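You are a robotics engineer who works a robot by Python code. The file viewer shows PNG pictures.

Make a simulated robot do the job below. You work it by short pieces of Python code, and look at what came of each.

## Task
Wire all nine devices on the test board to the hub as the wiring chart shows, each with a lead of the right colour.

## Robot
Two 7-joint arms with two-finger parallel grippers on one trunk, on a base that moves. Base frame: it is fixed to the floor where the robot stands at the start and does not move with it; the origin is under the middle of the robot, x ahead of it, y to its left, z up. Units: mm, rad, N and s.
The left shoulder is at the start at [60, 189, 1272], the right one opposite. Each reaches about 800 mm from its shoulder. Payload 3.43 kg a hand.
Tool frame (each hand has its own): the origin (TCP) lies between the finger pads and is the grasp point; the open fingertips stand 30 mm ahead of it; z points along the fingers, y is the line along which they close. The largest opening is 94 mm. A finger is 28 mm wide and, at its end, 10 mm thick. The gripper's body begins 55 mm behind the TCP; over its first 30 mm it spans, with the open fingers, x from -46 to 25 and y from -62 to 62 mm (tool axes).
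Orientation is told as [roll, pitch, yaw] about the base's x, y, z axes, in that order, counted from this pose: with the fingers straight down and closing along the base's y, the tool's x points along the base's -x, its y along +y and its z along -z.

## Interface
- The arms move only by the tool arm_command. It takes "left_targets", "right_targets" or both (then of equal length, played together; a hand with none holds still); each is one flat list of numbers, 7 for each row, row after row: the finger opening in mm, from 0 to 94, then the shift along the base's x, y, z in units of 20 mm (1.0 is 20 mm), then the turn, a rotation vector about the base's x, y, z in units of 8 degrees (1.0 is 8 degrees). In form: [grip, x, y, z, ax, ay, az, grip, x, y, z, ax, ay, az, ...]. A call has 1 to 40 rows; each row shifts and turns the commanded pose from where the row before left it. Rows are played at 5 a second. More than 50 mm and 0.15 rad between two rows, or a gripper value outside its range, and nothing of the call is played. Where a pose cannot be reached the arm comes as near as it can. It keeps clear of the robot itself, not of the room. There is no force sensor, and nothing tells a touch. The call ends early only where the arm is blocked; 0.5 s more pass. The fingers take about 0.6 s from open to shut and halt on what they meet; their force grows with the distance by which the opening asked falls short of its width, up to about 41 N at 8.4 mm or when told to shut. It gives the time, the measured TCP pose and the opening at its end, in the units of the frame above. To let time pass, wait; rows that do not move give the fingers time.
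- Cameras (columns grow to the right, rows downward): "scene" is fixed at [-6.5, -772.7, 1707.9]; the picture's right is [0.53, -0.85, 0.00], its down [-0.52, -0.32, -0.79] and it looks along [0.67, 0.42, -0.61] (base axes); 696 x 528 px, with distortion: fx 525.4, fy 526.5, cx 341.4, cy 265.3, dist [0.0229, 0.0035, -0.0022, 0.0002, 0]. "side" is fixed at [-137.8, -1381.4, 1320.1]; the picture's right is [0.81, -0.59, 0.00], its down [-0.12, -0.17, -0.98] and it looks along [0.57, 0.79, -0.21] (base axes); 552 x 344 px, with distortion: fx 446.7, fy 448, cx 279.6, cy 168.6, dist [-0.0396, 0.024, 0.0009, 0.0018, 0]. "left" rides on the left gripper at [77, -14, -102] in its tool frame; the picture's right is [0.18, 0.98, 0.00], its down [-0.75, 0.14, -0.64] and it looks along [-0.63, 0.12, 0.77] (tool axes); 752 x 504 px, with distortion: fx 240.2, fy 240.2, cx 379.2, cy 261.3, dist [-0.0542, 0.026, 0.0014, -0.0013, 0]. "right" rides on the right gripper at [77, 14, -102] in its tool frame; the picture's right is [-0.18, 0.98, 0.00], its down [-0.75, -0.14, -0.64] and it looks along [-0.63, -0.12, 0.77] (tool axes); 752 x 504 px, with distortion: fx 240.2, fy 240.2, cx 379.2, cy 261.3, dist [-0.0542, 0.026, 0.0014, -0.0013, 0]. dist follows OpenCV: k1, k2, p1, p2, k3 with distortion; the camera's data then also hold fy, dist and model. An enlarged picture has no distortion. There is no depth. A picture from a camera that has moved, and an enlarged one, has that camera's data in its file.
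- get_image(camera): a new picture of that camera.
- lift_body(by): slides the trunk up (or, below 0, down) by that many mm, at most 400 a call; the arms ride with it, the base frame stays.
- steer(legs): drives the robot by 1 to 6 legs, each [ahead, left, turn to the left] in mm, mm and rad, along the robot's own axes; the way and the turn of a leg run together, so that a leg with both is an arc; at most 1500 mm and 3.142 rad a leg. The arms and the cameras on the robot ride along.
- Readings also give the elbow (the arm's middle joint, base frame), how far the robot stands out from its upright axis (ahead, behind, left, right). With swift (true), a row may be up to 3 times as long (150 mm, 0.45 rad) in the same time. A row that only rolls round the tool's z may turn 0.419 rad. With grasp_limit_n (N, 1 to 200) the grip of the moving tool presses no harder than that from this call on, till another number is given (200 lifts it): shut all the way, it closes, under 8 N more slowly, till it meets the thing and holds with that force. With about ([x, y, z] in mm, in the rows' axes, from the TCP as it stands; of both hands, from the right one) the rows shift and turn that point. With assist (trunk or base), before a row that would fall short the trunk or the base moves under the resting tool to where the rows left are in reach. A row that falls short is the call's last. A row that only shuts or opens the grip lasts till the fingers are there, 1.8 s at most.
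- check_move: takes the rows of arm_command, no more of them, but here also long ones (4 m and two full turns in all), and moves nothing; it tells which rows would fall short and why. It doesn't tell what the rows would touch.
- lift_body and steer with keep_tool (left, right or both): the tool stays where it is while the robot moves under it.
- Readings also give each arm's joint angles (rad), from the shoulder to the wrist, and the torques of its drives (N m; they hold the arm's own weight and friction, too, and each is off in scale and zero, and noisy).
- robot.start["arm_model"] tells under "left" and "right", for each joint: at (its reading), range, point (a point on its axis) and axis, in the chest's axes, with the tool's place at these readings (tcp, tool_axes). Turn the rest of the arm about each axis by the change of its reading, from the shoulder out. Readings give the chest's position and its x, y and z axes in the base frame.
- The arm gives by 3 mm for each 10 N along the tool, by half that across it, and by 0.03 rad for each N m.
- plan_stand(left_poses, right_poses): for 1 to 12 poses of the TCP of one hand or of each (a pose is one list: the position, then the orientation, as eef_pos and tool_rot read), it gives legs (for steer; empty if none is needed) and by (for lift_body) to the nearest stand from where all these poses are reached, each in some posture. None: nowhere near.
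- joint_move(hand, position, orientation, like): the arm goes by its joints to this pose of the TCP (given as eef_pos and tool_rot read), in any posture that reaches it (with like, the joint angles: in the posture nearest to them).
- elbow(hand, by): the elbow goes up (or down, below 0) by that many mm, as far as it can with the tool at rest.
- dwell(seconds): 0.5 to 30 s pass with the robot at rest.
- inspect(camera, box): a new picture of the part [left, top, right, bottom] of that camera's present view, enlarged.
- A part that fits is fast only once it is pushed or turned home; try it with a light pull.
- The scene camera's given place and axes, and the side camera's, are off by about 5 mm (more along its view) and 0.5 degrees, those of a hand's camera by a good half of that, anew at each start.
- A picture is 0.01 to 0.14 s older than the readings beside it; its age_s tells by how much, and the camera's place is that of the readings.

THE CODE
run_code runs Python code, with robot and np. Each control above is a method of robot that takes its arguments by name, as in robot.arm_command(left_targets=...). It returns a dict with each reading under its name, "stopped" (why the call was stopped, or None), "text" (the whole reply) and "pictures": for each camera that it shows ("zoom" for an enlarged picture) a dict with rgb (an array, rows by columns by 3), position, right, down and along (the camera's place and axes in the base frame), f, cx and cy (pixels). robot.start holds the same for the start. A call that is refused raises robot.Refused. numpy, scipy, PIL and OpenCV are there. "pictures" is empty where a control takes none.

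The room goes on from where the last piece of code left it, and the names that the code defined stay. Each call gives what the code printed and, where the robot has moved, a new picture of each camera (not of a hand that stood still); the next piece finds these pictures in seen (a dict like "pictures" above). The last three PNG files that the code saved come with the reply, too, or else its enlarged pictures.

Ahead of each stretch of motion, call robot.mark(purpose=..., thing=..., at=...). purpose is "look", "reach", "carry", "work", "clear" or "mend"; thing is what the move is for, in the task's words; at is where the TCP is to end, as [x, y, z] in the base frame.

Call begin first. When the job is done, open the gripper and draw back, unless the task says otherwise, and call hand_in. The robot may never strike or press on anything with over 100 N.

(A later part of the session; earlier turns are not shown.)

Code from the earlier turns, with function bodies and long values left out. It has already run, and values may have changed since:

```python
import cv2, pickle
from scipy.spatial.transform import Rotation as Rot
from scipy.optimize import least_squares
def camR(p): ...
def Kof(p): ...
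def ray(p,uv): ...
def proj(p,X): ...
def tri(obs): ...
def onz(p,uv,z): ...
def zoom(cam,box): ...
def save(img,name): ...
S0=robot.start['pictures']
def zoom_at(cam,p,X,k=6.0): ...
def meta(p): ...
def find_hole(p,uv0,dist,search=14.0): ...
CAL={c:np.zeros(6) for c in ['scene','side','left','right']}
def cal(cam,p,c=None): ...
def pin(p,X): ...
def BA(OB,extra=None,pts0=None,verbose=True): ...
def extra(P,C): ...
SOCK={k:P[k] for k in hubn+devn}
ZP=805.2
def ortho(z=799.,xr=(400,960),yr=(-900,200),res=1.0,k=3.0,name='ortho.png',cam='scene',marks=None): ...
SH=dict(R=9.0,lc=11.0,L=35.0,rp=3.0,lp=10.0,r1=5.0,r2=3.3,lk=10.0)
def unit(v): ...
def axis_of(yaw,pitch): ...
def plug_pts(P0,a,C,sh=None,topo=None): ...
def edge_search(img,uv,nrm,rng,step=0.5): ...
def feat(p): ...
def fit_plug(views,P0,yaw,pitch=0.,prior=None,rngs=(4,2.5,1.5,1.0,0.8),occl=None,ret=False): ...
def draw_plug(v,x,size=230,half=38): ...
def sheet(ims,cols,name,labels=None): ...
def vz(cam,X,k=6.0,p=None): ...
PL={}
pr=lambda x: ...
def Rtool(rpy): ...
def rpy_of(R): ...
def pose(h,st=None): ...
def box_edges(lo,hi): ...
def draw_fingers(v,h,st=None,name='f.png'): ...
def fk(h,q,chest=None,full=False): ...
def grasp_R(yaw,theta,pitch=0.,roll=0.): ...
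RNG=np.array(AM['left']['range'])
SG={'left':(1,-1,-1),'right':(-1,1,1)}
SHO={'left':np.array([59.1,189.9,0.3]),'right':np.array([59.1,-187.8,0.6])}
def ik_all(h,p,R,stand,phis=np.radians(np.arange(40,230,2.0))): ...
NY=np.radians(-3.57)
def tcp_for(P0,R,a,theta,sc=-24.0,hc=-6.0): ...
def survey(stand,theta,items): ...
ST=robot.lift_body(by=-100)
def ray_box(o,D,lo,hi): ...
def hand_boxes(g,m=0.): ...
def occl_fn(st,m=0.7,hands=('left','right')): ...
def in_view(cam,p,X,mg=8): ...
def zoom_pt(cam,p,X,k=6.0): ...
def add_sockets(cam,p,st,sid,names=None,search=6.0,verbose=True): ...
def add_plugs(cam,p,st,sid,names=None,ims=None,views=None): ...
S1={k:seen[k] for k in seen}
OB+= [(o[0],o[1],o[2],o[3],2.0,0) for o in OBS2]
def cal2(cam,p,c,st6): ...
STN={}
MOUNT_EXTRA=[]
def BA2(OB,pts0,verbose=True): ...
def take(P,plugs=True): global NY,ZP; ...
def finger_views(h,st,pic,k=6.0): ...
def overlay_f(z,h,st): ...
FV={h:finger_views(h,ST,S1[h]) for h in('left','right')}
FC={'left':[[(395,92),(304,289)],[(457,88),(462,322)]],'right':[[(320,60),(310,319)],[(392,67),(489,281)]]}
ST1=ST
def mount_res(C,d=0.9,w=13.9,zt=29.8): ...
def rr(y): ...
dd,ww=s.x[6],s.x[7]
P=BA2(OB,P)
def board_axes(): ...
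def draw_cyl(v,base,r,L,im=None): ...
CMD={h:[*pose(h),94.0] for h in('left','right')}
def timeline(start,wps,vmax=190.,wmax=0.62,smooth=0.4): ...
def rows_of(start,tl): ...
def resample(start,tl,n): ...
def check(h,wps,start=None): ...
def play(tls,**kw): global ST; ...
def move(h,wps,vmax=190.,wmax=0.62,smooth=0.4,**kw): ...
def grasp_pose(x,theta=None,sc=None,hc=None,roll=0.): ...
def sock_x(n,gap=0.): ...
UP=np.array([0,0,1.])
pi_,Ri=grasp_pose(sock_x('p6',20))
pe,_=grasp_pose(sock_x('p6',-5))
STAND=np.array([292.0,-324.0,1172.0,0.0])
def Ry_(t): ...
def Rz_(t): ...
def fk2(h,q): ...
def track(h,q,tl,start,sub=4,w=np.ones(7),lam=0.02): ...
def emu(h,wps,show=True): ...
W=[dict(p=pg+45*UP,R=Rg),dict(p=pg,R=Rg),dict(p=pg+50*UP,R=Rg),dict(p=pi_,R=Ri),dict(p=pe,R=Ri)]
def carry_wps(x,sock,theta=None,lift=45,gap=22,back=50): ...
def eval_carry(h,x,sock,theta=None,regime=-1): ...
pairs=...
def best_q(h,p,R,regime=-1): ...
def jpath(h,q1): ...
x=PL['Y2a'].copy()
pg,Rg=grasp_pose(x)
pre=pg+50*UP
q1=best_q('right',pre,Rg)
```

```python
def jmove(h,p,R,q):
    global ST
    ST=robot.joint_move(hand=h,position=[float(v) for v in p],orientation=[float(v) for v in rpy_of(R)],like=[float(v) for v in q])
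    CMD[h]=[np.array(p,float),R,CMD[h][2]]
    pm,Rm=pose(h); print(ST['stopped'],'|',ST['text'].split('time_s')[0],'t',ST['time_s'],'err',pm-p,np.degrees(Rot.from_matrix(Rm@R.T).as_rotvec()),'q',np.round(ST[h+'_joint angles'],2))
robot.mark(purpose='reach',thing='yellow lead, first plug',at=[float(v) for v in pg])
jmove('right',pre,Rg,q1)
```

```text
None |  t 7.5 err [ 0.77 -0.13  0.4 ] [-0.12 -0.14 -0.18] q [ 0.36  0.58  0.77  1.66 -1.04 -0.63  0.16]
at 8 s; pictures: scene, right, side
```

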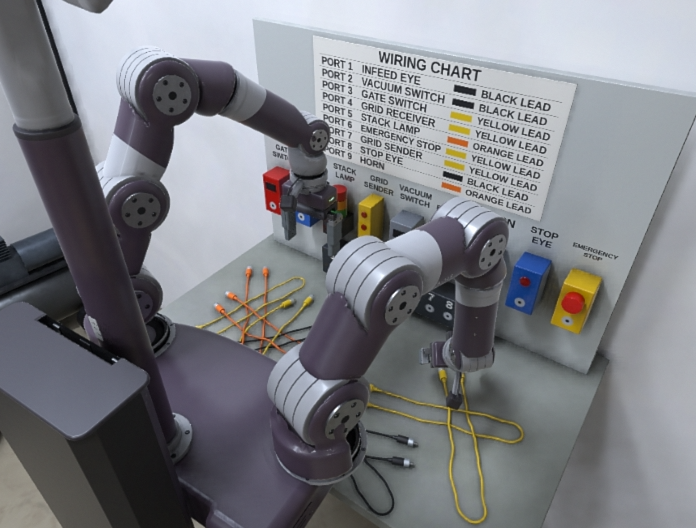

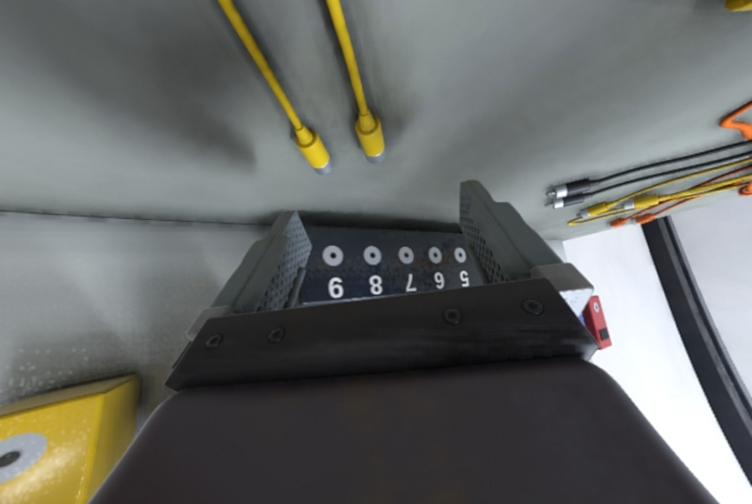

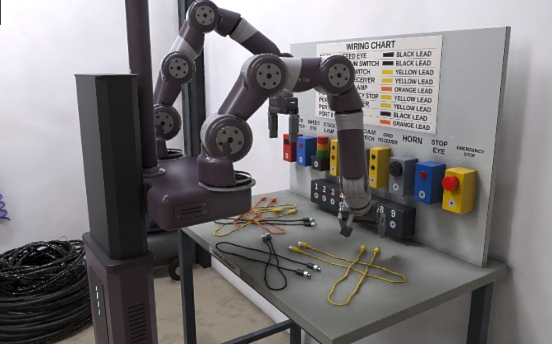

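```python
SID=2; ims=[]
add_sockets('right',seen['right'],ST,SID); add_plugs('right',seen['right'],ST,SID,names=['Y2a','Y2b','K3a','K3b'],ims=ims)
P=BA2(OB,P); take(P)
print({n:np.round(P[n],1).tolist() for n in ['Y2a','Y2b']})
sheet([i[1] for i in ims],4,'fit.png',[i[0] for i in ims])
def true_pose(h,sid):
    s6=STN[(h,sid)]; p,R=pose(h); c=cal(h,seen[h])['position']; Rm=Rot.from_rotvec(s6[3:]).as_matrix()
    return c+s6[:3]+Rm@(p-c),Rm@R
pt,Rt=true_pose('right',SID); print('true-cmd',pt-CMD['right'][0],np.degrees(Rot.from_matrix(Rt@CMD['right'][1].T).as_rotvec()))
```

```text
right {'p5': [-0.8, -1.4], 'p6': [-0.8, -1.5], 'p7': [-0.9, -1.4], 'p8': [-1.0, -1.4], 'p9': [-1.1, -1.4], 'estop': [-2.5, -0.2]}
right {'Y2a': [-0.7, -0.8, -0.9], 'Y2b': [0.1, -0.8, -1.7], 'K3a': [25.3, 55.7, -17.1], 'K3b': [0.1, 0.2, -1.5]}
scene [-0.42 -0.71  5.27] [0.28 0.1  0.27] sd [1.27 1.26 1.41] [0.06 0.07 0.05] rms 0.27
side [ 0.77  2.07 -0.1 ] [-0.44  0.44  0.19] sd [1.6  1.13 1.88] [0.04 0.07 0.05] rms 0.87
left [-2.05 -1.41 -3.45] [ 0.12 -0.07  0.12] sd [0.29 0.34 0.53] [0.1  0.08 0.08] rms 0.53
right [-0.33  3.54  3.51] [-0.06  0.01 -0.22] sd [0.27 0.31 0.48] [0.08 0.08 0.07] rms 0.48
('left', 0) [ 0.35  0.17 -0.28] [0.05 0.03 0.07]
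('left', 1) [-0.65  0.14  0.65] [-0.04 -0.01 -0.07]
('right', 0) [-0.06 -0.06 -0.2 ] [-0.02  0.03  0.01]
('right', 1) [-0.14 -0.66 -0.38] [-0.01  0.04 -0.06]
('right', 2) [0.4  0.36 0.36] [ 0.01 -0.07  0.05]
worst [((('side', 0), 'O1a'), [4.0, -3.5]), ((('side', 0), 'O2a'), [-3.7, -0.4]), ((('side', 0), 'K2b'), [1.2, 3.0]), ((('left', 0), 'K1b_end'), [-2.0, 1.7]), ((('right', 2), 'K3a'), [0.1, -2.5])]
sd p5 [0.94 0.69 0.81]
yaw -3.5559152813305652 ZP 807.6061902252275 p1 [ 929.96 -162.84  854.92] p9 [ 906.18 -545.56  854.9 ] gate [942.41  36.53 973.86] estop [ 893.85 -744.92  973.76]
{'Y2a': [778.4, -546.2, 808.0], 'Y2b': [801.2, -578.5, 807.6]}
true-cmd [1.16 0.34 0.91] [-0.11 -0.21 -0.13]
at 8 s; pictures: fit.png
```

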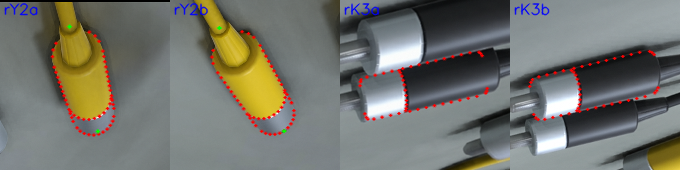

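```python
OB[:]=[o for o in OB if not((o[0]=='right' and o[5]==2 and o[2]=='K3a') or (o[0]=='side' and o[2] in('O1a','O2a','O2b','K2a','K2b','O1b')))]
def fit_plug(views,P0,yaw,pitch=0.,prior=None,rngs=(4,2.5,1.5,1.0,0.8),occl=None,ret=False):
    x=np.r_[P0,yaw,pitch].astype(float); imgs=[feat(v) for v in views]
    for rg in rngs:
        M=[]
        for v,img in zip(views,imgs):
            C=v['position']; pts,tan,tag,topo=plug_pts(x[:3],axis_of(x[3],x[4]),C)
            sc_=v['f']/((x[:3]-16*axis_of(x[3],x[4])-C)@v['along'])
            uv=pin(v,pts); t=pin(v,pts+0.05*tan)-uv; t/=np.linalg.norm(t,axis=1)[:,None]; nr=np.c_[-t[:,1],t[:,0]]
            o,g=edge_search(img,uv,nr,max(rg*sc_,1.5))
            w=np.clip(g/6.,0,1)*(g>1.5)
            if occl is not None: w=w*~occl(v,pts)
            M.append((v,topo,uv+nr*o[:,None],nr,w/max(0.8,0.15*sc_),sc_))
        def er(x): return np.concatenate([((pin(v,plug_pts(x[:3],axis_of(x[3],x[4]),v['position'],topo=topo)[0])-tg)*nr).sum(1)*w for v,topo,tg,nr,w,sc_ in M])
        def res(x):
            e=er(x); c=max(1.0,1.5*rg); e=np.sign(e)*c*np.sqrt(np.log1p((e/c)**2))
            return np.r_[e,prior(x)] if prior is not None else e
        s=least_squares(res,x,x_scale=[1,1,1,.03,.03]); x=s.x
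    if ret:
        e=er(x); wv=np.concatenate([m[4] for m in M])>0
        return x,(int(wv.sum()),round(float(np.mean(np.abs(e[wv])<1.5)),2))
    return x
def ctr(x): return x[:3]-16*axis_of(x[3],x[4])
def view_h(h,X,k=6.0,sid=None,pic=None):
    z=zoom_pt(h,pic or seen[h],X,k)
    return cal2(h,z,CAL[h],STN.get((h,sid)))
x0=PL['Y2a']; v=view_h('right',ctr(x0),sid=2); vl=view_h('left',ctr(x0),sid=1,pic=S1['left'])
x,qq=fit_plug([v],x0[:3],x0[3],0,prior=lambda x:np.array([(ctr(x)[2]-ZP)/0.4,x[4]/0.02]),rngs=(2,1.5,1,0.7),ret=True); print(ctr(x),np.degrees(x[3:]),qq)
x2,qq=fit_plug([v,vl],x0[:3],x0[3],0,rngs=(2,1.5,1,0.7),ret=True); print(ctr(x2),np.degrees(x2[3:]),qq)
sheet([draw_plug(v,x,500,26),draw_plug(v,x2,500,26),draw_plug(vl,x2,500,30)],3,'fit.png')
```

```text
[ 778.82 -545.99  807.79] [32.16 -1.36] (54, 0.93)
[ 778.44 -546.18  808.15] [32.12 -2.14] (89, 0.91)
at 8 s; pictures: fit.png
```

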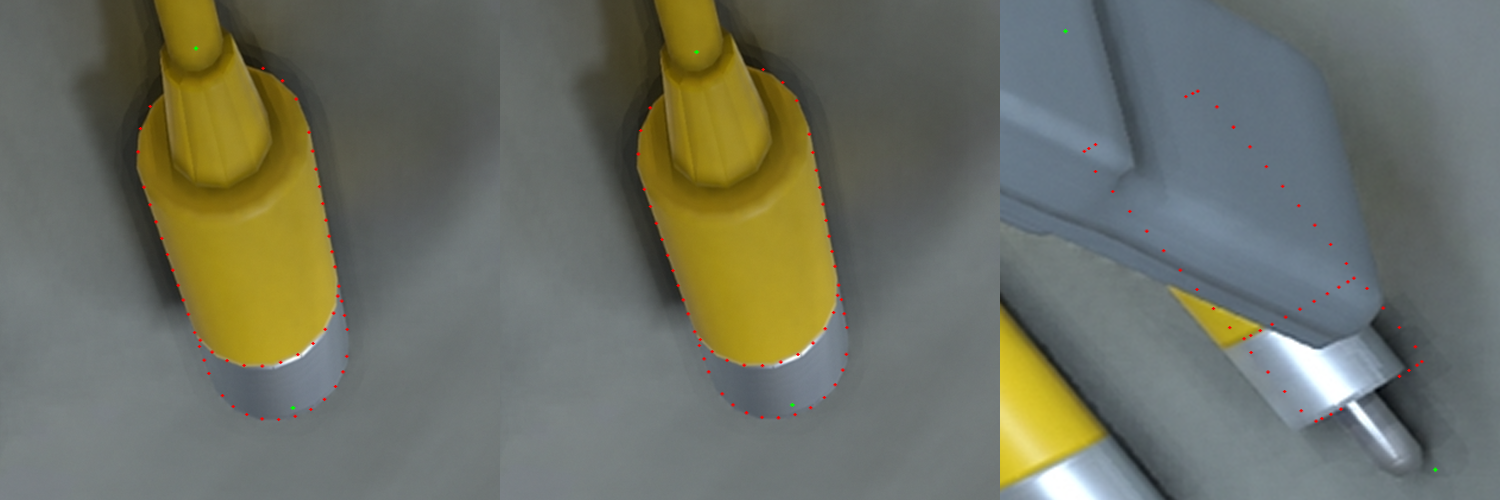

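```python
def arm_err(h,sid):
    pt,Rt=true_pose(h,sid); return pt-CMD[h][0],Rt@CMD[h][1].T
def to_cmd(p,R,E): return p-E[0],E[1].T@R
E=arm_err('right',2)
xg=np.r_[ctr(x)+16*axis_of(x[3],0),x[3],0]; xg[2]=807.7
pg,Rg=to_cmd(*grasp_pose(xg),E); print(pg)
pe,Ri=grasp_pose(sock_x('p6',-4))
print(check('right',[dict(p=pg,R=Rg)]+carry_wps(xg,'p6')))
tl=timeline(CMD['right'],[dict(p=pg+27*UP,R=Rg,g=27,t=0.6),dict(p=pg,g=27,v=55)],smooth=0.3)
tl+=[(pg,Rg,0.)]
play({'right':tl})
```

```text
[ 762.37 -555.94  832.57]
every row is in reach
r t=9.8 rows=8 at [ 762.7 -555.5  832.5] err [ 0.3  0.4 -0.1] rot [-0.11 -0.2   0.14] grip 13.2 q [ 0.36  0.74  0.81  1.53 -1.   -0.66  0.08]
at 10 s; pictures: scene, right, side
```

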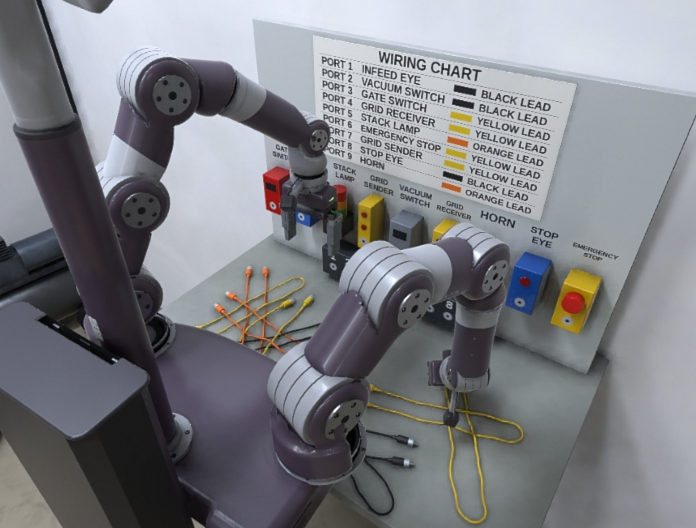

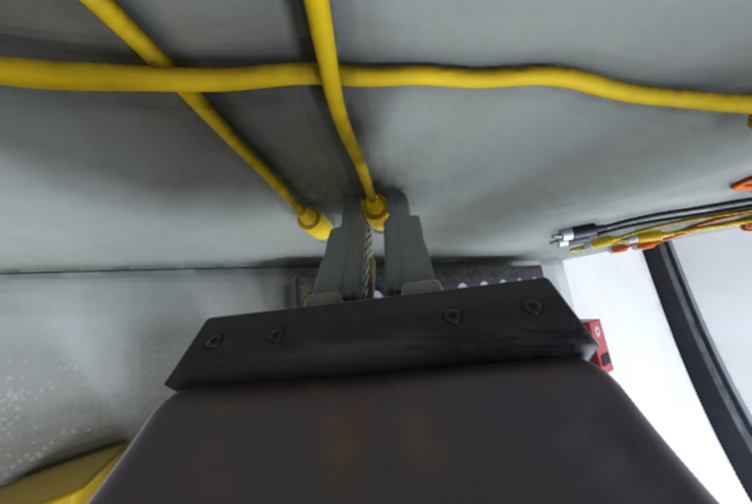

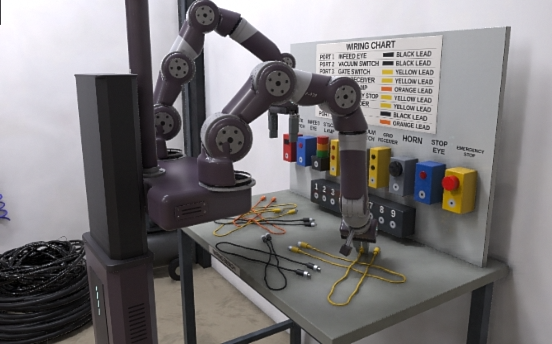

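```python
def rel_nominal(theta=None,sc=None,hc=None):
    p,R=grasp_pose(np.zeros(5),theta,sc,hc); return R.T@(-p),R.T@np.array([1,0,0.])   # plug front and axis in tool frame
def x_of(P0,a): return np.r_[P0,np.arctan2(a[1],a[0]),np.arcsin(a[2])]
def held_x(h,rel,st=None):
    p,R=pose(h,st); return x_of(p+R@rel[0],R@rel[1])
rel=rel_nominal(); xh=held_x('right',rel)
v=view_h('right',ctr(xh)); save(draw_plug(v,xh,700,24),'h1.png')
vl=view_h('left',ctr(xh),pic=S1['left']); save(draw_plug(vl,xh,500,45),'h2.png')
vs=vz('side',ctr(xh)); save(draw_plug(vs,xh,500,60),'h3.png')
```

```text
at 10 s; pictures: h1.png, h2.png, h3.png
```

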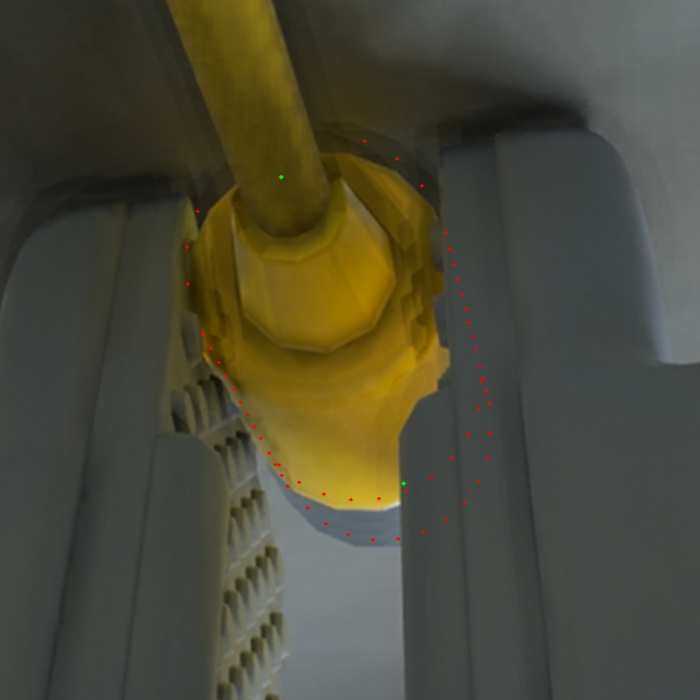

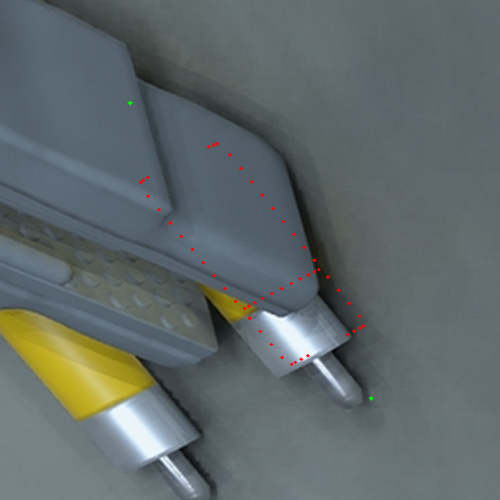

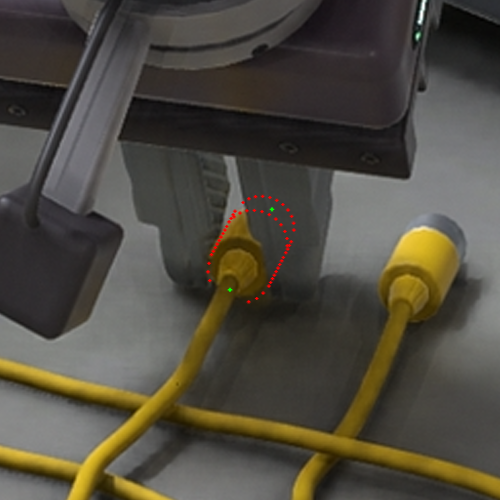

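```python
def stretch(start,tl,n):
    return tl
aN=axis_of(NY,0)
pi_,Ri=grasp_pose(sock_x('p6',20)); pi_=pi_-np.array([1.0,0.3,1.5])
wr=[dict(p=pg+40*UP,R=Rg,g=0,v=120),dict(p=pi_-45*aN+12*UP,R=Ri),dict(p=pi_,v=90)]
wl=[dict(p=np.array([690,-90,1110.]),R=grasp_R(0,np.radians(5)),g=27)]
robot.mark(purpose='carry',thing='yellow lead to port 6',at=[float(v) for v in pi_+20*aN])
play({'right':timeline(CMD['right'],wr),'left':timeline(CMD['left'],wl,vmax=150)})
```

```text
r t=13.3 rows=12 at [ 859.1 -398.7  879.1] err [-1.   0.2 -0.1] rot [ 0.09  0.   -0.04] grip 13.2 q [-0.31  0.74  0.67  1.38  0.65 -0.39 -0.32]
l t=13.3 rows=12 at [ 688.5  -87.  1111. ] err [-1.5  3.   1. ] rot [-0.17  0.24  0.21] grip 27.2 q [ 0.15  0.19  0.04  2.1   0.02  0.74 -0.16]
at 13 s; pictures: scene, right, left, side
```

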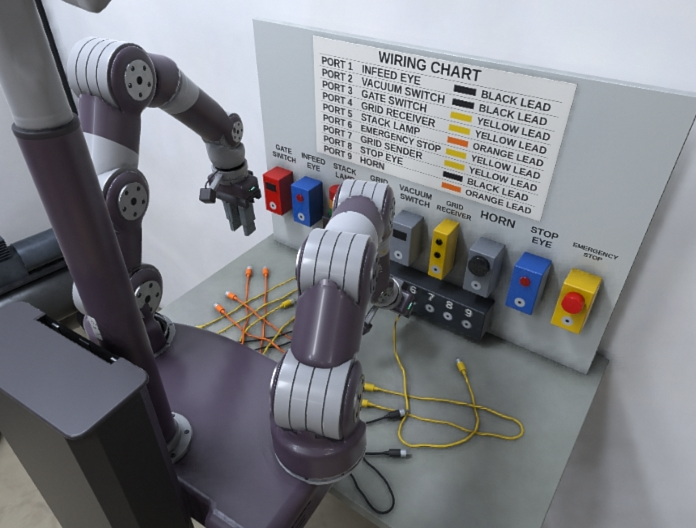

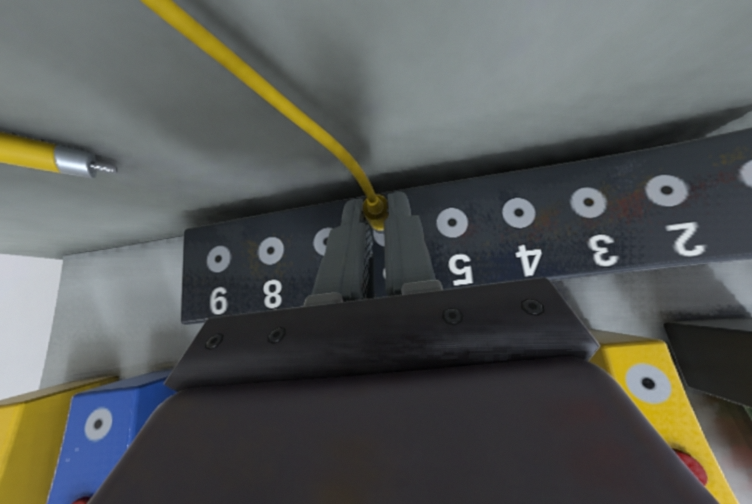

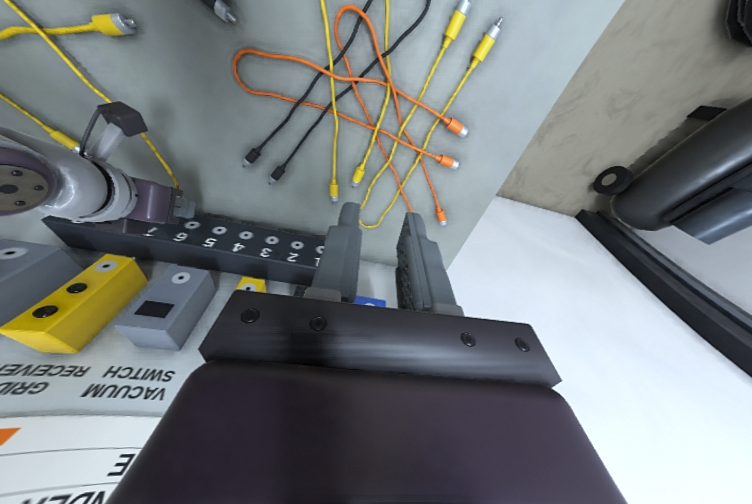

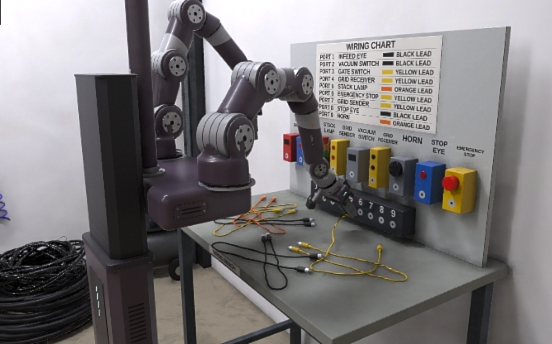

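```python
SID=3
add_sockets('right',seen['right'],ST,SID,search=4); add_sockets('left',seen['left'],ST,SID,names=['p2','p3','p4','p5','p6','vacuum','receiver','horn'],search=5)
P=BA2(OB,P); take(P)
pt,Rt=true_pose('right',SID); print('true-cmd',pt-CMD['right'][0],np.degrees(Rot.from_matrix(Rt@CMD['right'][1].T).as_rotvec()))
xh=x_of(pt+Rt@rel[0],Rt@rel[1]); 
v=view_h('right',ctr(xh),sid=SID); vl=view_h('left',ctr(xh),sid=SID); vs=vz('side',ctr(xh)); vc=vz('scene',ctr(xh))
sheet([draw_plug(v,xh,600,24),draw_plug(vl,xh,600,45),draw_plug(vs,xh,600,50),draw_plug(vc,xh,600,50)],2,'h1.png')
```

```text
right {'p2': [2.8, -0.5], 'p3': [2.5, -0.4], 'p4': [2.1, -0.4], 'p5': [1.7, -0.3], 'p8': [0.9, -0.2], 'p9': [0.6, -0.1]}
left {'p2': [-0.0, 1.7], 'p3': [0.0, 1.8], 'p4': [0.2, 1.8], 'p5': [0.4, 1.8], 'p6': [0.5, 1.9], 'vacuum': [0.5, 1.6], 'receiver': [0.9, 1.6], 'horn': [1.3, 1.7]}
scene [-0.   -0.72  5.47] [0.29 0.07 0.27] sd [1.26 1.24 1.32] [0.06 0.06 0.05] rms 0.24
side [0.84 0.77 0.29] [-0.48  0.44  0.22] sd [1.54 1.15 1.73] [0.04 0.07 0.05] rms 0.3
left [-2.05 -1.38 -3.6 ] [ 0.14 -0.06  0.12] sd [0.28 0.33 0.53] [0.09 0.07 0.07] rms 0.42
right [-0.35  3.46  3.84] [-0.07  0.02 -0.21] sd [0.26 0.3  0.48] [0.08 0.07 0.06] rms 0.34
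('left', 1) [-0.47  0.13  0.65] [-0.02 -0.03 -0.05]
('left', 3) [-1.27  0.43 -0.12] [-0.    0.04 -0.03]
('right', 0) [-0.   -0.02 -0.15] [-0.02  0.02  0.02]
('right', 1) [-0.15 -0.41 -0.58] [-0.    0.02 -0.05]
('right', 2) [0.38 0.62 0.62] [ 0.01 -0.04  0.04]
('right', 3) [ 0.77 -1.13 -0.1 ] [-0.01 -0.   -0.01]
worst [((('left', 0), 'K1b_end'), [-2.1, 1.7]), ((('right', 0), 'K1b_tip'), [0.5, 1.1]), ((('left', 0), 'Y1a_end'), [1.2, -0.1]), ((('left', 0), 'Y1b_end'), [1.0, -0.3]), ((('right', 0), 'Y1b_tip'), [0.1, -1.0])]
sd p5 [0.77 0.55 0.65]
yaw -3.562661050004268 ZP 807.7238811467166 p1 [ 930.22 -162.49  854.97] p9 [ 906.41 -545.24  854.95] gate [942.79  37.02 973.83] estop [ 894.12 -744.63  973.77]
true-cmd [-0.27 -0.99 -0.16] [ 0.07 -0.   -0.05]
at 15 s; pictures: h1.png
```

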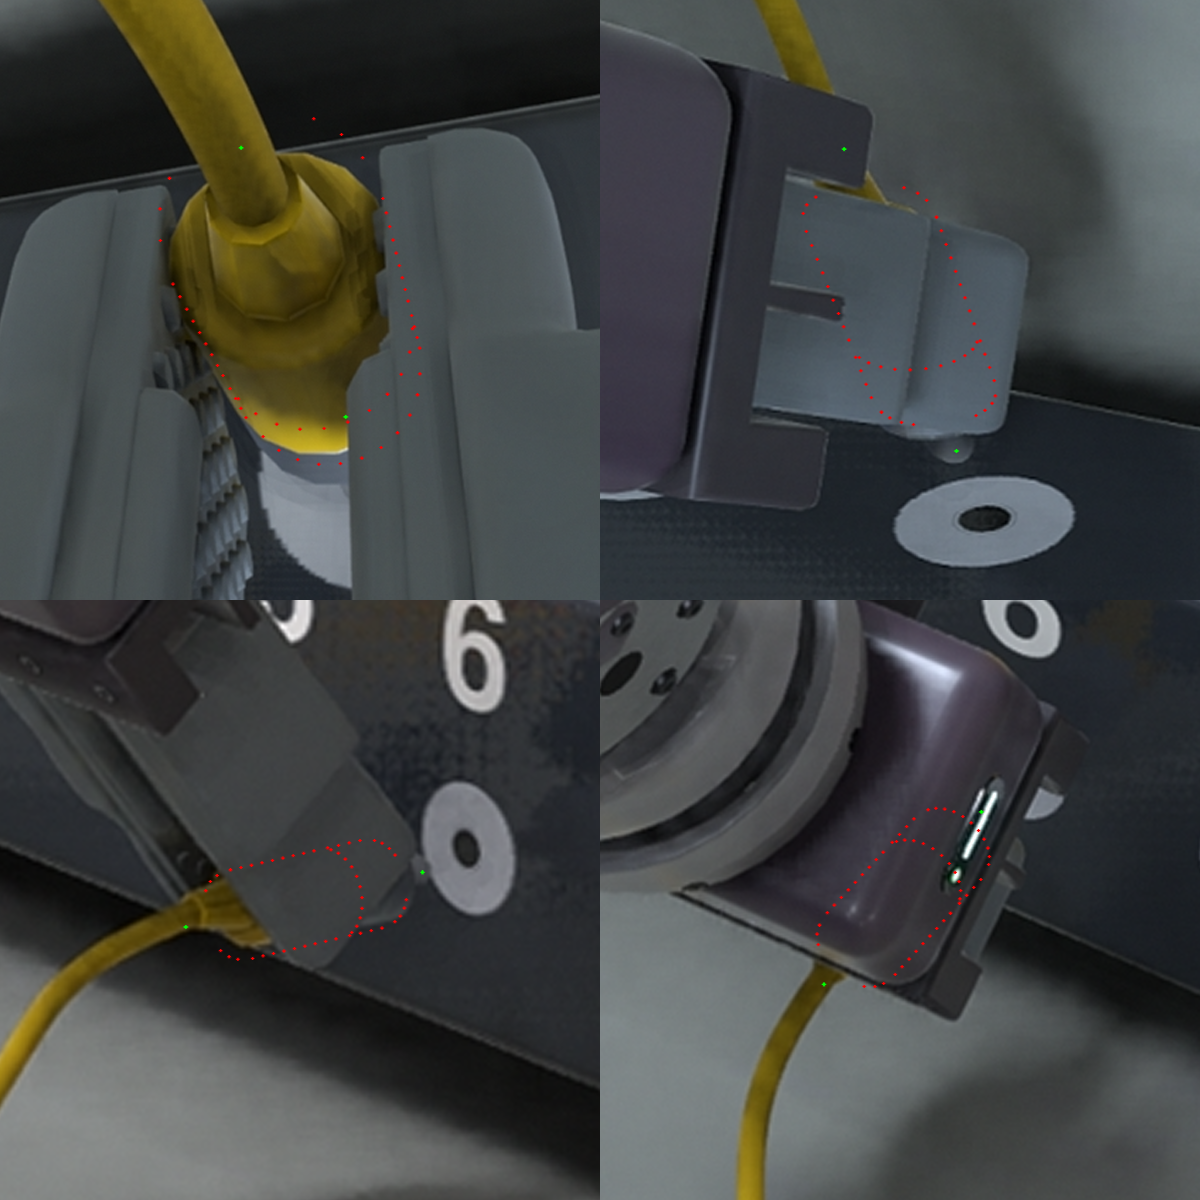

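```python
MNT={}
for h in('left','right'):
    L_=[]
    for st,pic in((robot.start,S0[h]),(ST1,S1[h])):
        p,R=pose(h,st); L_.append((R.T@(pic['position']-p),camR(pic)@R))
        print(h,L_[-1][0],L_[-1][1].round(4).tolist())
    MNT[h]=(np.mean([l[0] for l in L_],0),Rot.from_matrix([l[1] for l in L_]).mean().as_matrix())
z=zoom('right',[300,150,425,234]); print(z['position'],seen['right']['position'],pose('right')[0]+pose('right')[1]@MNT['right'][0])
print([o[1]['position'] for o in OB if o[0]=='right' and o[5]==3][:2])
```

```text
left [  75.9   -14.5  -101.29] [[0.182, 0.9833, 0.0002], [-0.7554, 0.14, -0.6401], [-0.6294, 0.1163, 0.7683]]
left [  77.48  -12.95 -101.14] [[0.1848, 0.9828, -0.002], [-0.7542, 0.1405, -0.6414], [-0.6301, 0.12, 0.7672]]
right [  76.7    13.5  -101.31] [[-0.1843, 0.9829, -0.0015], [-0.754, -0.1424, -0.6412], [-0.6305, -0.117, 0.7673]]
right [ 76.34  14.57 -98.28] [[-0.1817, 0.9833, 0.0015], [-0.7541, -0.1384, -0.6421], [-0.6312, -0.1178, 0.7667]]
[ 737.2 -376.5  905.9] [ 737.2 -376.5  905.9] [ 737.46 -377.04  906.4 ]
[array([ 737.2, -376.5,  905.9]), array([ 737.2, -376.5,  905.9])]
at 15 s; pictures: 213_zoom.png
```

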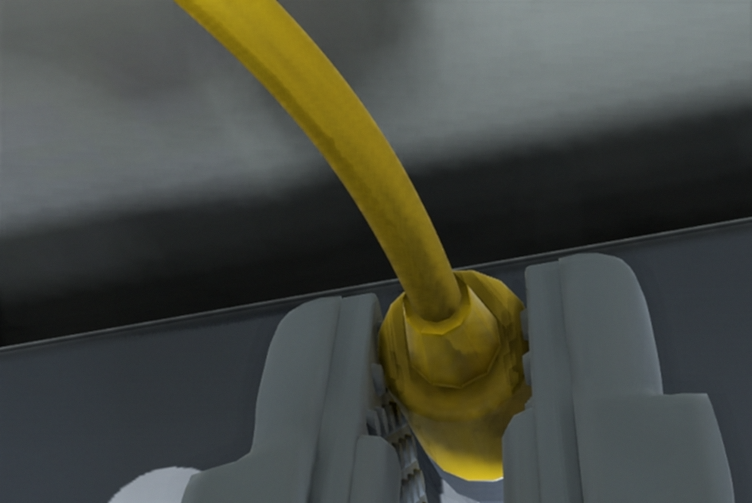

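```python
def mk_mount(sg):
    pos=np.array([76.8,sg*14.2,-101.6]); al=unit([-0.6303,-sg*0.1175,0.7674]); rt=unit([-sg*0.1833,0.9831,0]); rt=unit(rt-(rt@al)*al)
    return pos,np.array([rt,np.cross(al,rt),al])
MNT={'left':mk_mount(-1),'right':mk_mount(1)}; print(MNT)
def toolview(h,z,c=None):
    q=dict(z); q['position']=MNT[h][0]; q['right'],q['down'],q['along']=MNT[h][1]
    return cal(h,q,c)
def mount_res(C,d=0.9,w=13.9,zt=29.8):
    r=[]
    for h in FC:
        g=46.95
        for z,sg,cs in zip(FV[h],(1,-1),FC[h]):
            v=toolview(h,meta(z),C[h]); X=np.array([[sx*w,sg*(g+d),zt] for sx in(1,-1)])
            r.append(((pin(v,X)-np.array(cs))/3.5).ravel())
    return np.concatenate(r)
MOUNT_EXTRA[:]=[lambda C:mount_res(C,dd,ww)]
P=BA2(OB,P); take(P)
def tool_of_cam(h,v):
    t=toolview(h,dict(f=1,cx=0,cy=0)); Rt_=np.array([t['right'],t['down'],t['along']]); Rw=np.array([v['right'],v['down'],v['along']])
    R=Rw.T@Rt_; return v['position']-R@t['position'],R
def true_pose(h,sid):
    m=[o[1] for o in OB if o[0]==h and o[5]==sid][0]
    return tool_of_cam(h,cal2(h,m,CAL[h],STN[(h,sid)]))
pt,Rt=true_pose('right',3); print('true-cmd',pt-CMD['right'][0],np.degrees(Rot.from_matrix(Rt@CMD['right'][1].T).as_rotvec()))
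# in-hand fit in a frame tied to the tool: the nominal plug frame
def frame_view(h,z,theta=None):
    t=toolview(h,z); p,R=grasp_pose(np.zeros(5),theta); t['position']=p+R@t['position']
    for k in('right','down','along'): t[k]=R@t[k]
    return t
def held_zoom(h):
    t=toolview(h,meta(seen[h])); u=proj(t,np.array([4,0,24.])); 
    return zoom(h,[u[0]-62.7,u[1]-42,u[0]+62.7,u[1]+42])
zh=held_zoom('right'); vf=frame_view('right',zh)
save(draw_plug(vf,np.zeros(5),800,20),'h1.png')
```

```text
{'left': (array([  76.8,  -14.2, -101.6]), array([[ 0.18,  0.98,  0.  ],
       [-0.75,  0.14, -0.64],
       [-0.63,  0.12,  0.77]])), 'right': (array([  76.8,   14.2, -101.6]), array([[-0.18,  0.98, -0.  ],
       [-0.75, -0.14, -0.64],
       [-0.63, -0.12,  0.77]]))}
scene [0.03 0.16 5.2 ] [0.32 0.04 0.24] sd [1.26 1.24 1.3 ] [0.06 0.06 0.05] rms 0.23
side [ 1.57  2.3  -0.96] [-0.47  0.4   0.2 ] sd [1.54 1.15 1.71] [0.04 0.06 0.05] rms 0.3
left [-0.48 -2.11 -3.11] [ 0.1  -0.01  0.09] sd [0.27 0.33 0.51] [0.09 0.07 0.07] rms 0.42
right [-0.13  1.89  5.91] [-0.11  0.07 -0.22] sd [0.26 0.3  0.46] [0.08 0.07 0.06] rms 0.33
('left', 1) [ 0.35 -0.16  0.24] [-0.04 -0.05 -0.05]
('left', 3) [-0.82  0.41 -0.32] [ 0.    0.03 -0.02]
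('right', 0) [ 0.04 -0.02 -0.06] [-0.02  0.01  0.02]
('right', 1) [-0.02 -0.47  0.07] [ 0.01  0.01 -0.05]
('right', 2) [-0.06  0.16  0.58] [ 0.   -0.04  0.03]
('right', 3) [-0.04 -0.09 -0.1 ] [ 0.  0. -0.]
worst [((('left', 0), 'K1b_end'), [-2.1, 1.7]), ((('right', 0), 'K1b_tip'), [0.4, 1.1]), ((('left', 0), 'Y1a_end'), [1.1, -0.1]), ((('right', 0), 'Y1b_tip'), [0.2, -1.0]), ((('left', 0), 'Y1b_end'), [1.0, -0.3])]
sd p5 [0.74 0.51 0.64]
yaw -3.5175652848985566 ZP 805.6353413232567 p1 [ 931.5  -160.63  853.07] p9 [ 907.93 -544.27  853.06] gate [943.86  39.3  972.2 ] estop [ 895.71 -744.11  972.13]
true-cmd [ 0.06  0.5  -1.82] [ 0.09 -0.02  0.02]
at 15 s; pictures: h1.png
```

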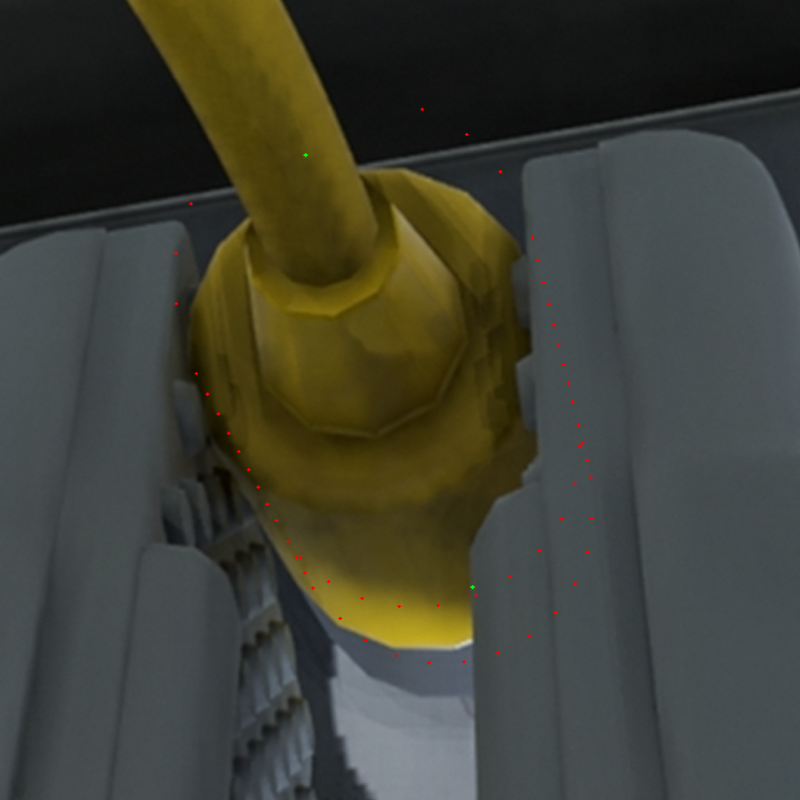

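```python
def held_pts(P0,a,C,sh=None):
    """edge points seen through the finger gap"""
    sh=sh or SH; R=sh['R']; l=unit(np.cross([0,0,1.],a)); u=np.cross(a,l); pts=[];tan=[]
    def arc(s_,r,deg):
        for f in np.radians(deg): pts.append(P0+a*s_+r*(np.cos(f)*u+np.sin(f)*l)); tan.append(-np.sin(f)*u+np.cos(f)*l)
    arc(-sh['lc'],sh.get('Rb',R),np.linspace(-45,45,19))
    arc(sh.get('sf',-0.3),sh.get('Rf',R-0.1),np.linspace(-45,45,19))
    arc(-sh['L']+sh.get('sr',0.6),sh.get('Rr',R-0.15),np.r_[np.linspace(115,160,8),np.linspace(200,245,8)])
    arc(-sh['L'],sh.get('r1',4.5),np.linspace(-70,70,15))
    arc(-sh['L']-sh['lk'],sh.get('r2',3.0),np.linspace(-70,70,11))
    return np.array(pts),np.array(tan)
def draw_pts(v,pts,c3,size=800,half=20,extra=None):
    c=pin(v,c3)[0]; sc_=v['f']/((c3-v['position'])@v['along']); k=size/(2*half*sc_)
    A=np.array([[k,0,size/2-k*c[0]],[0,k,size/2-k*c[1]]])
    im=cv2.warpAffine(v['rgb'],A,(size,size),flags=cv2.INTER_CUBIC)
    for u in pin(v,pts): cv2.circle(im,tuple(np.round((A@np.r_[u,1])*8).astype(int)),10,(255,0,0),-1,cv2.LINE_AA,3)
    if extra is not None:
        for u in pin(v,extra): cv2.circle(im,tuple(np.round((A@np.r_[u,1])*8).astype(int)),12,(0,255,0),-1,cv2.LINE_AA,3)
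    return im
pN,RN=grasp_pose(np.zeros(5)); g=ST['right_grip_width']/2
fin=np.array([pN+RN@np.array([sx,sg*(g+0.9),zz]) for sg in(1,-1) for sx,zz in[(13.9,29.8),(13.9,20),(13.9,10),(13.9,3),(0,29.8),(-13.9,29.8)]])
xt=np.array([0,0,2.4,0,0.])
save(draw_pts(vf,held_pts(xt[:3],axis_of(0,0),vf['position'])[0],np.array([-20,0,2.]),1000,18,fin),'h1.png')
def world_of(pt,Rt,xf,theta=None):
    pN,RN=grasp_pose(np.zeros(5),theta); M=Rt@RN.T
    return x_of(pt+M@(xf[:3]-pN),M@axis_of(xf[3],xf[4]))
xh=world_of(pt,Rt,xt)
vl=view_h('left',xh[:3],sid=3); vs=vz('side',ctr(xh))
def pin_pts(x):
    a=axis_of(x[3],x[4]); l=unit(np.cross([0,0,1.],a)); u=np.cross(a,l)
    return np.array([x[:3]+a*s_ for s_ in(0,7.5,10,-42)]+[x[:3]+7.4*(np.cos(t)*u+np.sin(t)*l) for t in np.linspace(0,6.28,30)])
sheet([draw_pts(vl,pin_pts(xh),xh[:3],600,25,SOCK['p6'][None]),draw_pts(vs,pin_pts(xh),ctr(xh),600,45,SOCK['p6'][None])],2,'h2.png')
```

```text
at 15 s; pictures: h1.png, h2.png
```

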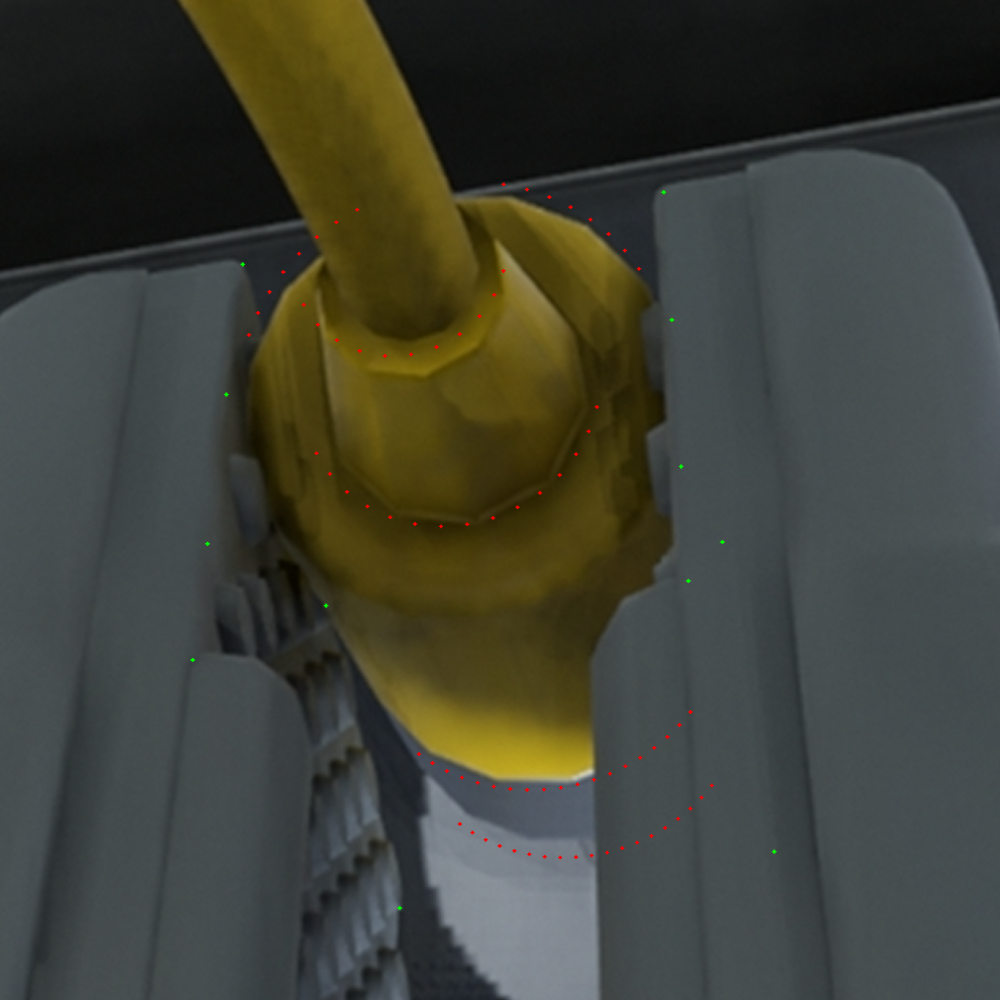

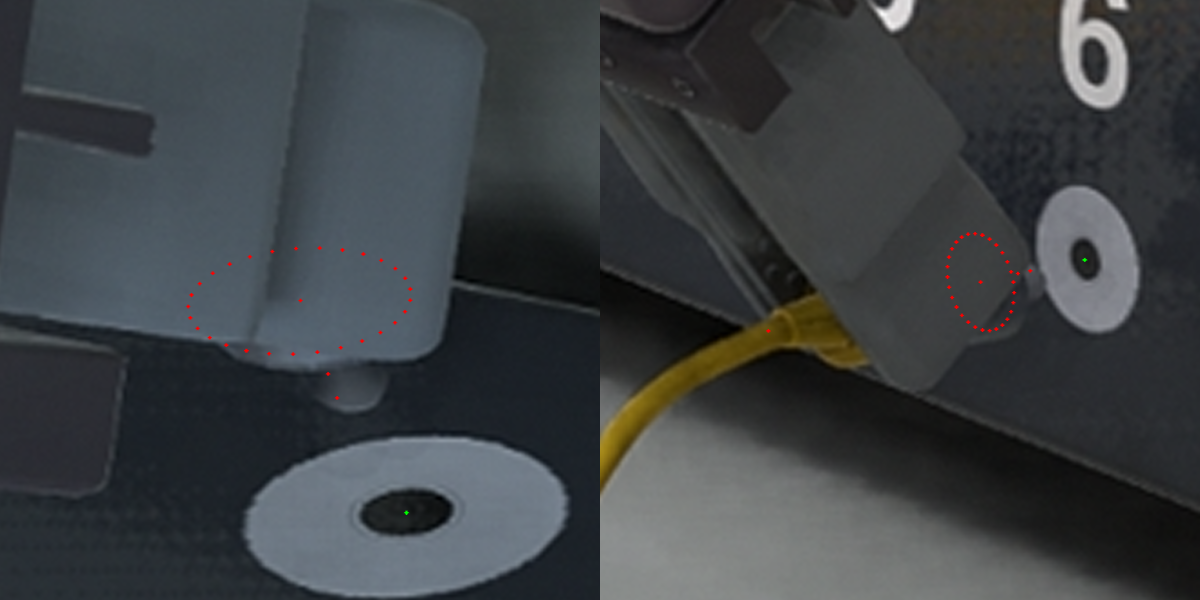

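```python
def uncrop(v,c3,size,half,uv):
    c=pin(v,c3)[0]; sc_=v['f']/((c3-v['position'])@v['along']); k=size/(2*half*sc_)
    return (np.array(uv,float)-size/2)/k+c
tipL=uncrop(vl,xh[:3],600,25,(355,382)); tipS=uncrop(vs,ctr(xh),600,45,(429.5,280.5)); endS=uncrop(vs,ctr(xh),600,45,(184,327))
X,e=tri([(vl,tipL),(vs,tipS)]); a,l,u=board_axes(); d=X-SOCK['p6']; print('pin cap centre rel socket',d@a,d@l,d@u,e)
def fit_held(v,g,x0=None,prior=None,rngs=(1.6,1.2,0.8,0.5,0.4),shape=False,theta=None):
    x=np.array([0,0,1.,0,0.]) if x0 is None else np.array(x0,float); img=feat(v); pN,RN=grasp_pose(np.zeros(5),theta)
    keys=['Rf','Rr','r1','r2','lk'] if shape else []; sh=dict(SHH); y=np.r_[x,[sh[k] for k in keys]]
    B=[([-14,g+0.3,2],[14,g+10,30]),([-15.5,g-1.9,-55],[15.5,g+15,4.5])]; B+=[([lo[0],-hi[1],lo[2]],[hi[0],-lo[1],hi[2]]) for lo,hi in B]
    def mp(y): return held_pts(y[:3],axis_of(y[3],y[4]),v['position'],dict(sh,**dict(zip(keys,y[5:]))))
    for rg in rngs:
        pts,tan=mp(y); sc_=v['f']/((y[:3]-[20,0,0]-v['position'])@v['along'])
        uv=pin(v,pts); t=pin(v,pts+0.05*tan)-uv; t/=np.linalg.norm(t,axis=1)[:,None]; nr=np.c_[-t[:,1],t[:,0]]
        o,gr=edge_search(img,uv,nr,rg*sc_); w=np.clip(gr/3.,0,1)*(gr>0.7)
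        oc=np.zeros(len(pts),bool)
        for lo,hi in B: oc|=ray_box(RN.T@(v['position']-pN),(pts-v['position'])@RN,lo,hi)
        w=w*~oc/(0.15*sc_); tg=uv+nr*o[:,None]
        def er(y): return ((pin(v,mp(y)[0])-tg)*nr).sum(1)*w
        def res(y):
            e=er(y); c=max(1.0,2*rg); e=np.sign(e)*c*np.sqrt(np.log1p((e/c)**2))
            r=[e,[(y[1]-np.sin(y[3])*24)/0.15,y[3]/0.008]]
            r.append(prior(y) if prior else [y[0]/0.7,y[4]/0.06])
            if shape: r.append([(y[5+i]-SHH[k])/0.5 for i,k in enumerate(keys)])
            return np.concatenate(r)
        y=least_squares(res,y,x_scale=np.r_[1,1,1,.03,.03,np.ones(len(keys))]).x
    e=er(y); ok=w>0; grp=np.r_[[0]*19,[1]*19,[2]*16,[3]*15,[4]*11]
    q=[(int((ok&(grp==k)).sum()),int((ok&(grp==k)&(np.abs(e)<1.5)).sum())) for k in range(5)]
    return y,q,mp(y)[0][ok]
SHH=dict(SH,Rb=7.4,Rf=7.3,Rr=7.3,r1=4.5,r2=3.0)
def pri(y):
    w=world_of(pt,Rt,y[:5]); aa=axis_of(w[3],w[4])
    return np.r_[(pin(vl,w[:3]+7.5*aa)[0]-tipL)/0.7,(pin(vs,w[:3]+7.5*aa)[0]-tipS)/0.7,(pin(vs,w[:3]-42*aa)[0]-endS)/1.5]
y,q,pts=fit_held(vf,g,[1.3,0,1.2,0,-0.045],prior=pri,shape=True); print(y[:3],np.degrees(y[3:5]),y[5:],q,pri(y))
y2,q2,_=fit_held(vf,g); print('hand only',y2[:3],np.degrees(y2[3:5]),q2)
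save(draw_pts(vf,pts,np.array([-20,0,2.]),800,18),'h1.png')
for yy in(y,y2):
    w=world_of(pt,Rt,yy[:5]); d=w[:3]+7.5*axis_of(w[3],w[4])-SOCK['p6']; print(d@a,d@l,d@u,np.degrees(w[3:]-[NY,0]))
```

```text
pin cap centre rel socket -12.488300814395187 -1.2547135539553984 -1.0079934051332202 [np.float64(0.2951962927378368), np.float64(0.2951962927376676)]
[2.43 0.04 0.93] [ 0.27 -1.93] [ 7.36  7.41  4.28  3.01 10.19] [(11, 11), (9, 9), (16, 16), (15, 15), (11, 10)] [-2.18  1.32 -0.36  0.2  -0.52  0.21]
hand only [ 1.26 -0.05  1.28] [-0.11 -1.96] [(11, 11), (10, 10), (16, 16), (15, 12), (11, 11)]
-12.564197752766187 -1.406506759896518 -0.79939318852405 [ 0.26 -1.91]
-13.743147022706129 -1.5438387809022218 -0.4487021133058988 [-0.12 -1.95]
at 15 s; pictures: h1.png
```

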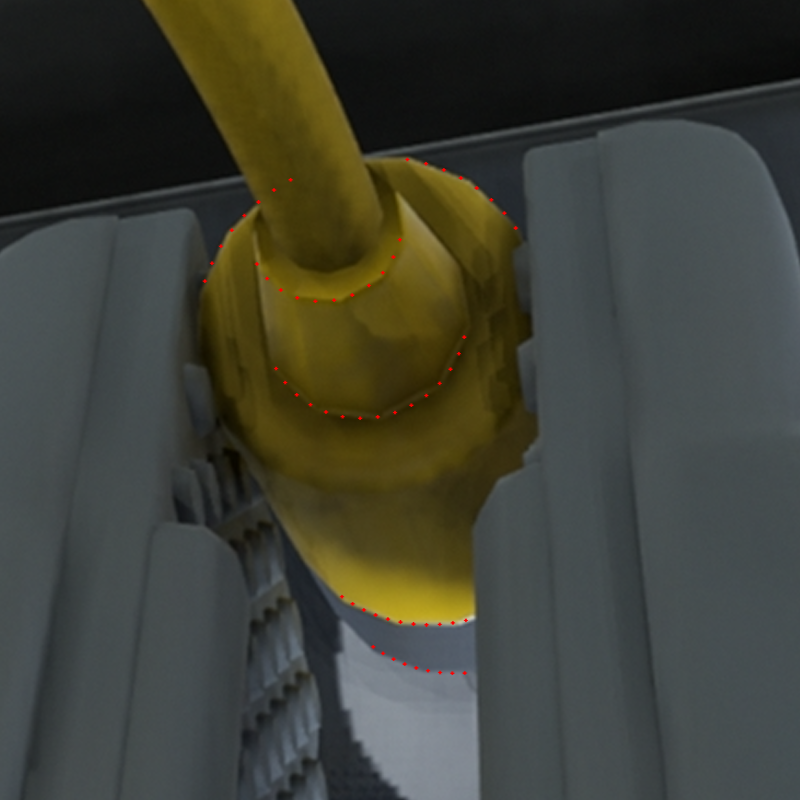

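```python
SHH.update(Rf=7.36,Rr=7.41,r1=4.28,r2=3.0,lk=10.15)
def align_cmd(h,w,sock,gap,dz=0.,dl=0.,cmd=None):
    """commanded pose that brings the held plug (world pose w now) onto the socket's axis with its collar 'gap' before the face"""
    a,l,u=board_axes(); aa=axis_of(w[3],w[4]); c=np.cross(aa,a); Q=Rot.from_rotvec(c/max(np.linalg.norm(c),1e-9)*np.arctan2(np.linalg.norm(c),aa@a)).as_matrix()
    p,R=(cmd or CMD[h])[:2]
    return SOCK[sock]-gap*a+dz*u+dl*l+Q@(p-w[:3]),Q@R
w=world_of(pt,Rt,y[:5]); w[:3]+=0.1*l-0.1*u
base=[np.copy(c) for c in CMD['right']]
p1,R1=align_cmd('right',w,'p6',13); p2,_=align_cmd('right',w,'p6',0)
tq0=np.array(ST['right_joint torques'])
robot.mark(purpose='work',thing='yellow lead into port 6',at=[float(v) for v in p2])
move('right',[dict(p=p1,R=R1,v=25),dict(p=p2,v=20)],smooth=0.25)
print(tq0,np.array(ST['right_joint torques']))
```

```text
r t=16.1 rows=6 at [ 875.5 -397.4  879.1] err [-3.9  1.1  0.5] rot [-0.01  0.55  0.05] grip 13.2 q [-0.31  0.79  0.64  1.34  0.68 -0.39 -0.36]
[ -0.39 -10.76  -9.2   -3.28  -0.13  -0.87   0.  ] [  1.77 -11.54 -12.26  -6.18  -0.15  -2.34   0.  ]
at 16 s; pictures: scene, right, side
```

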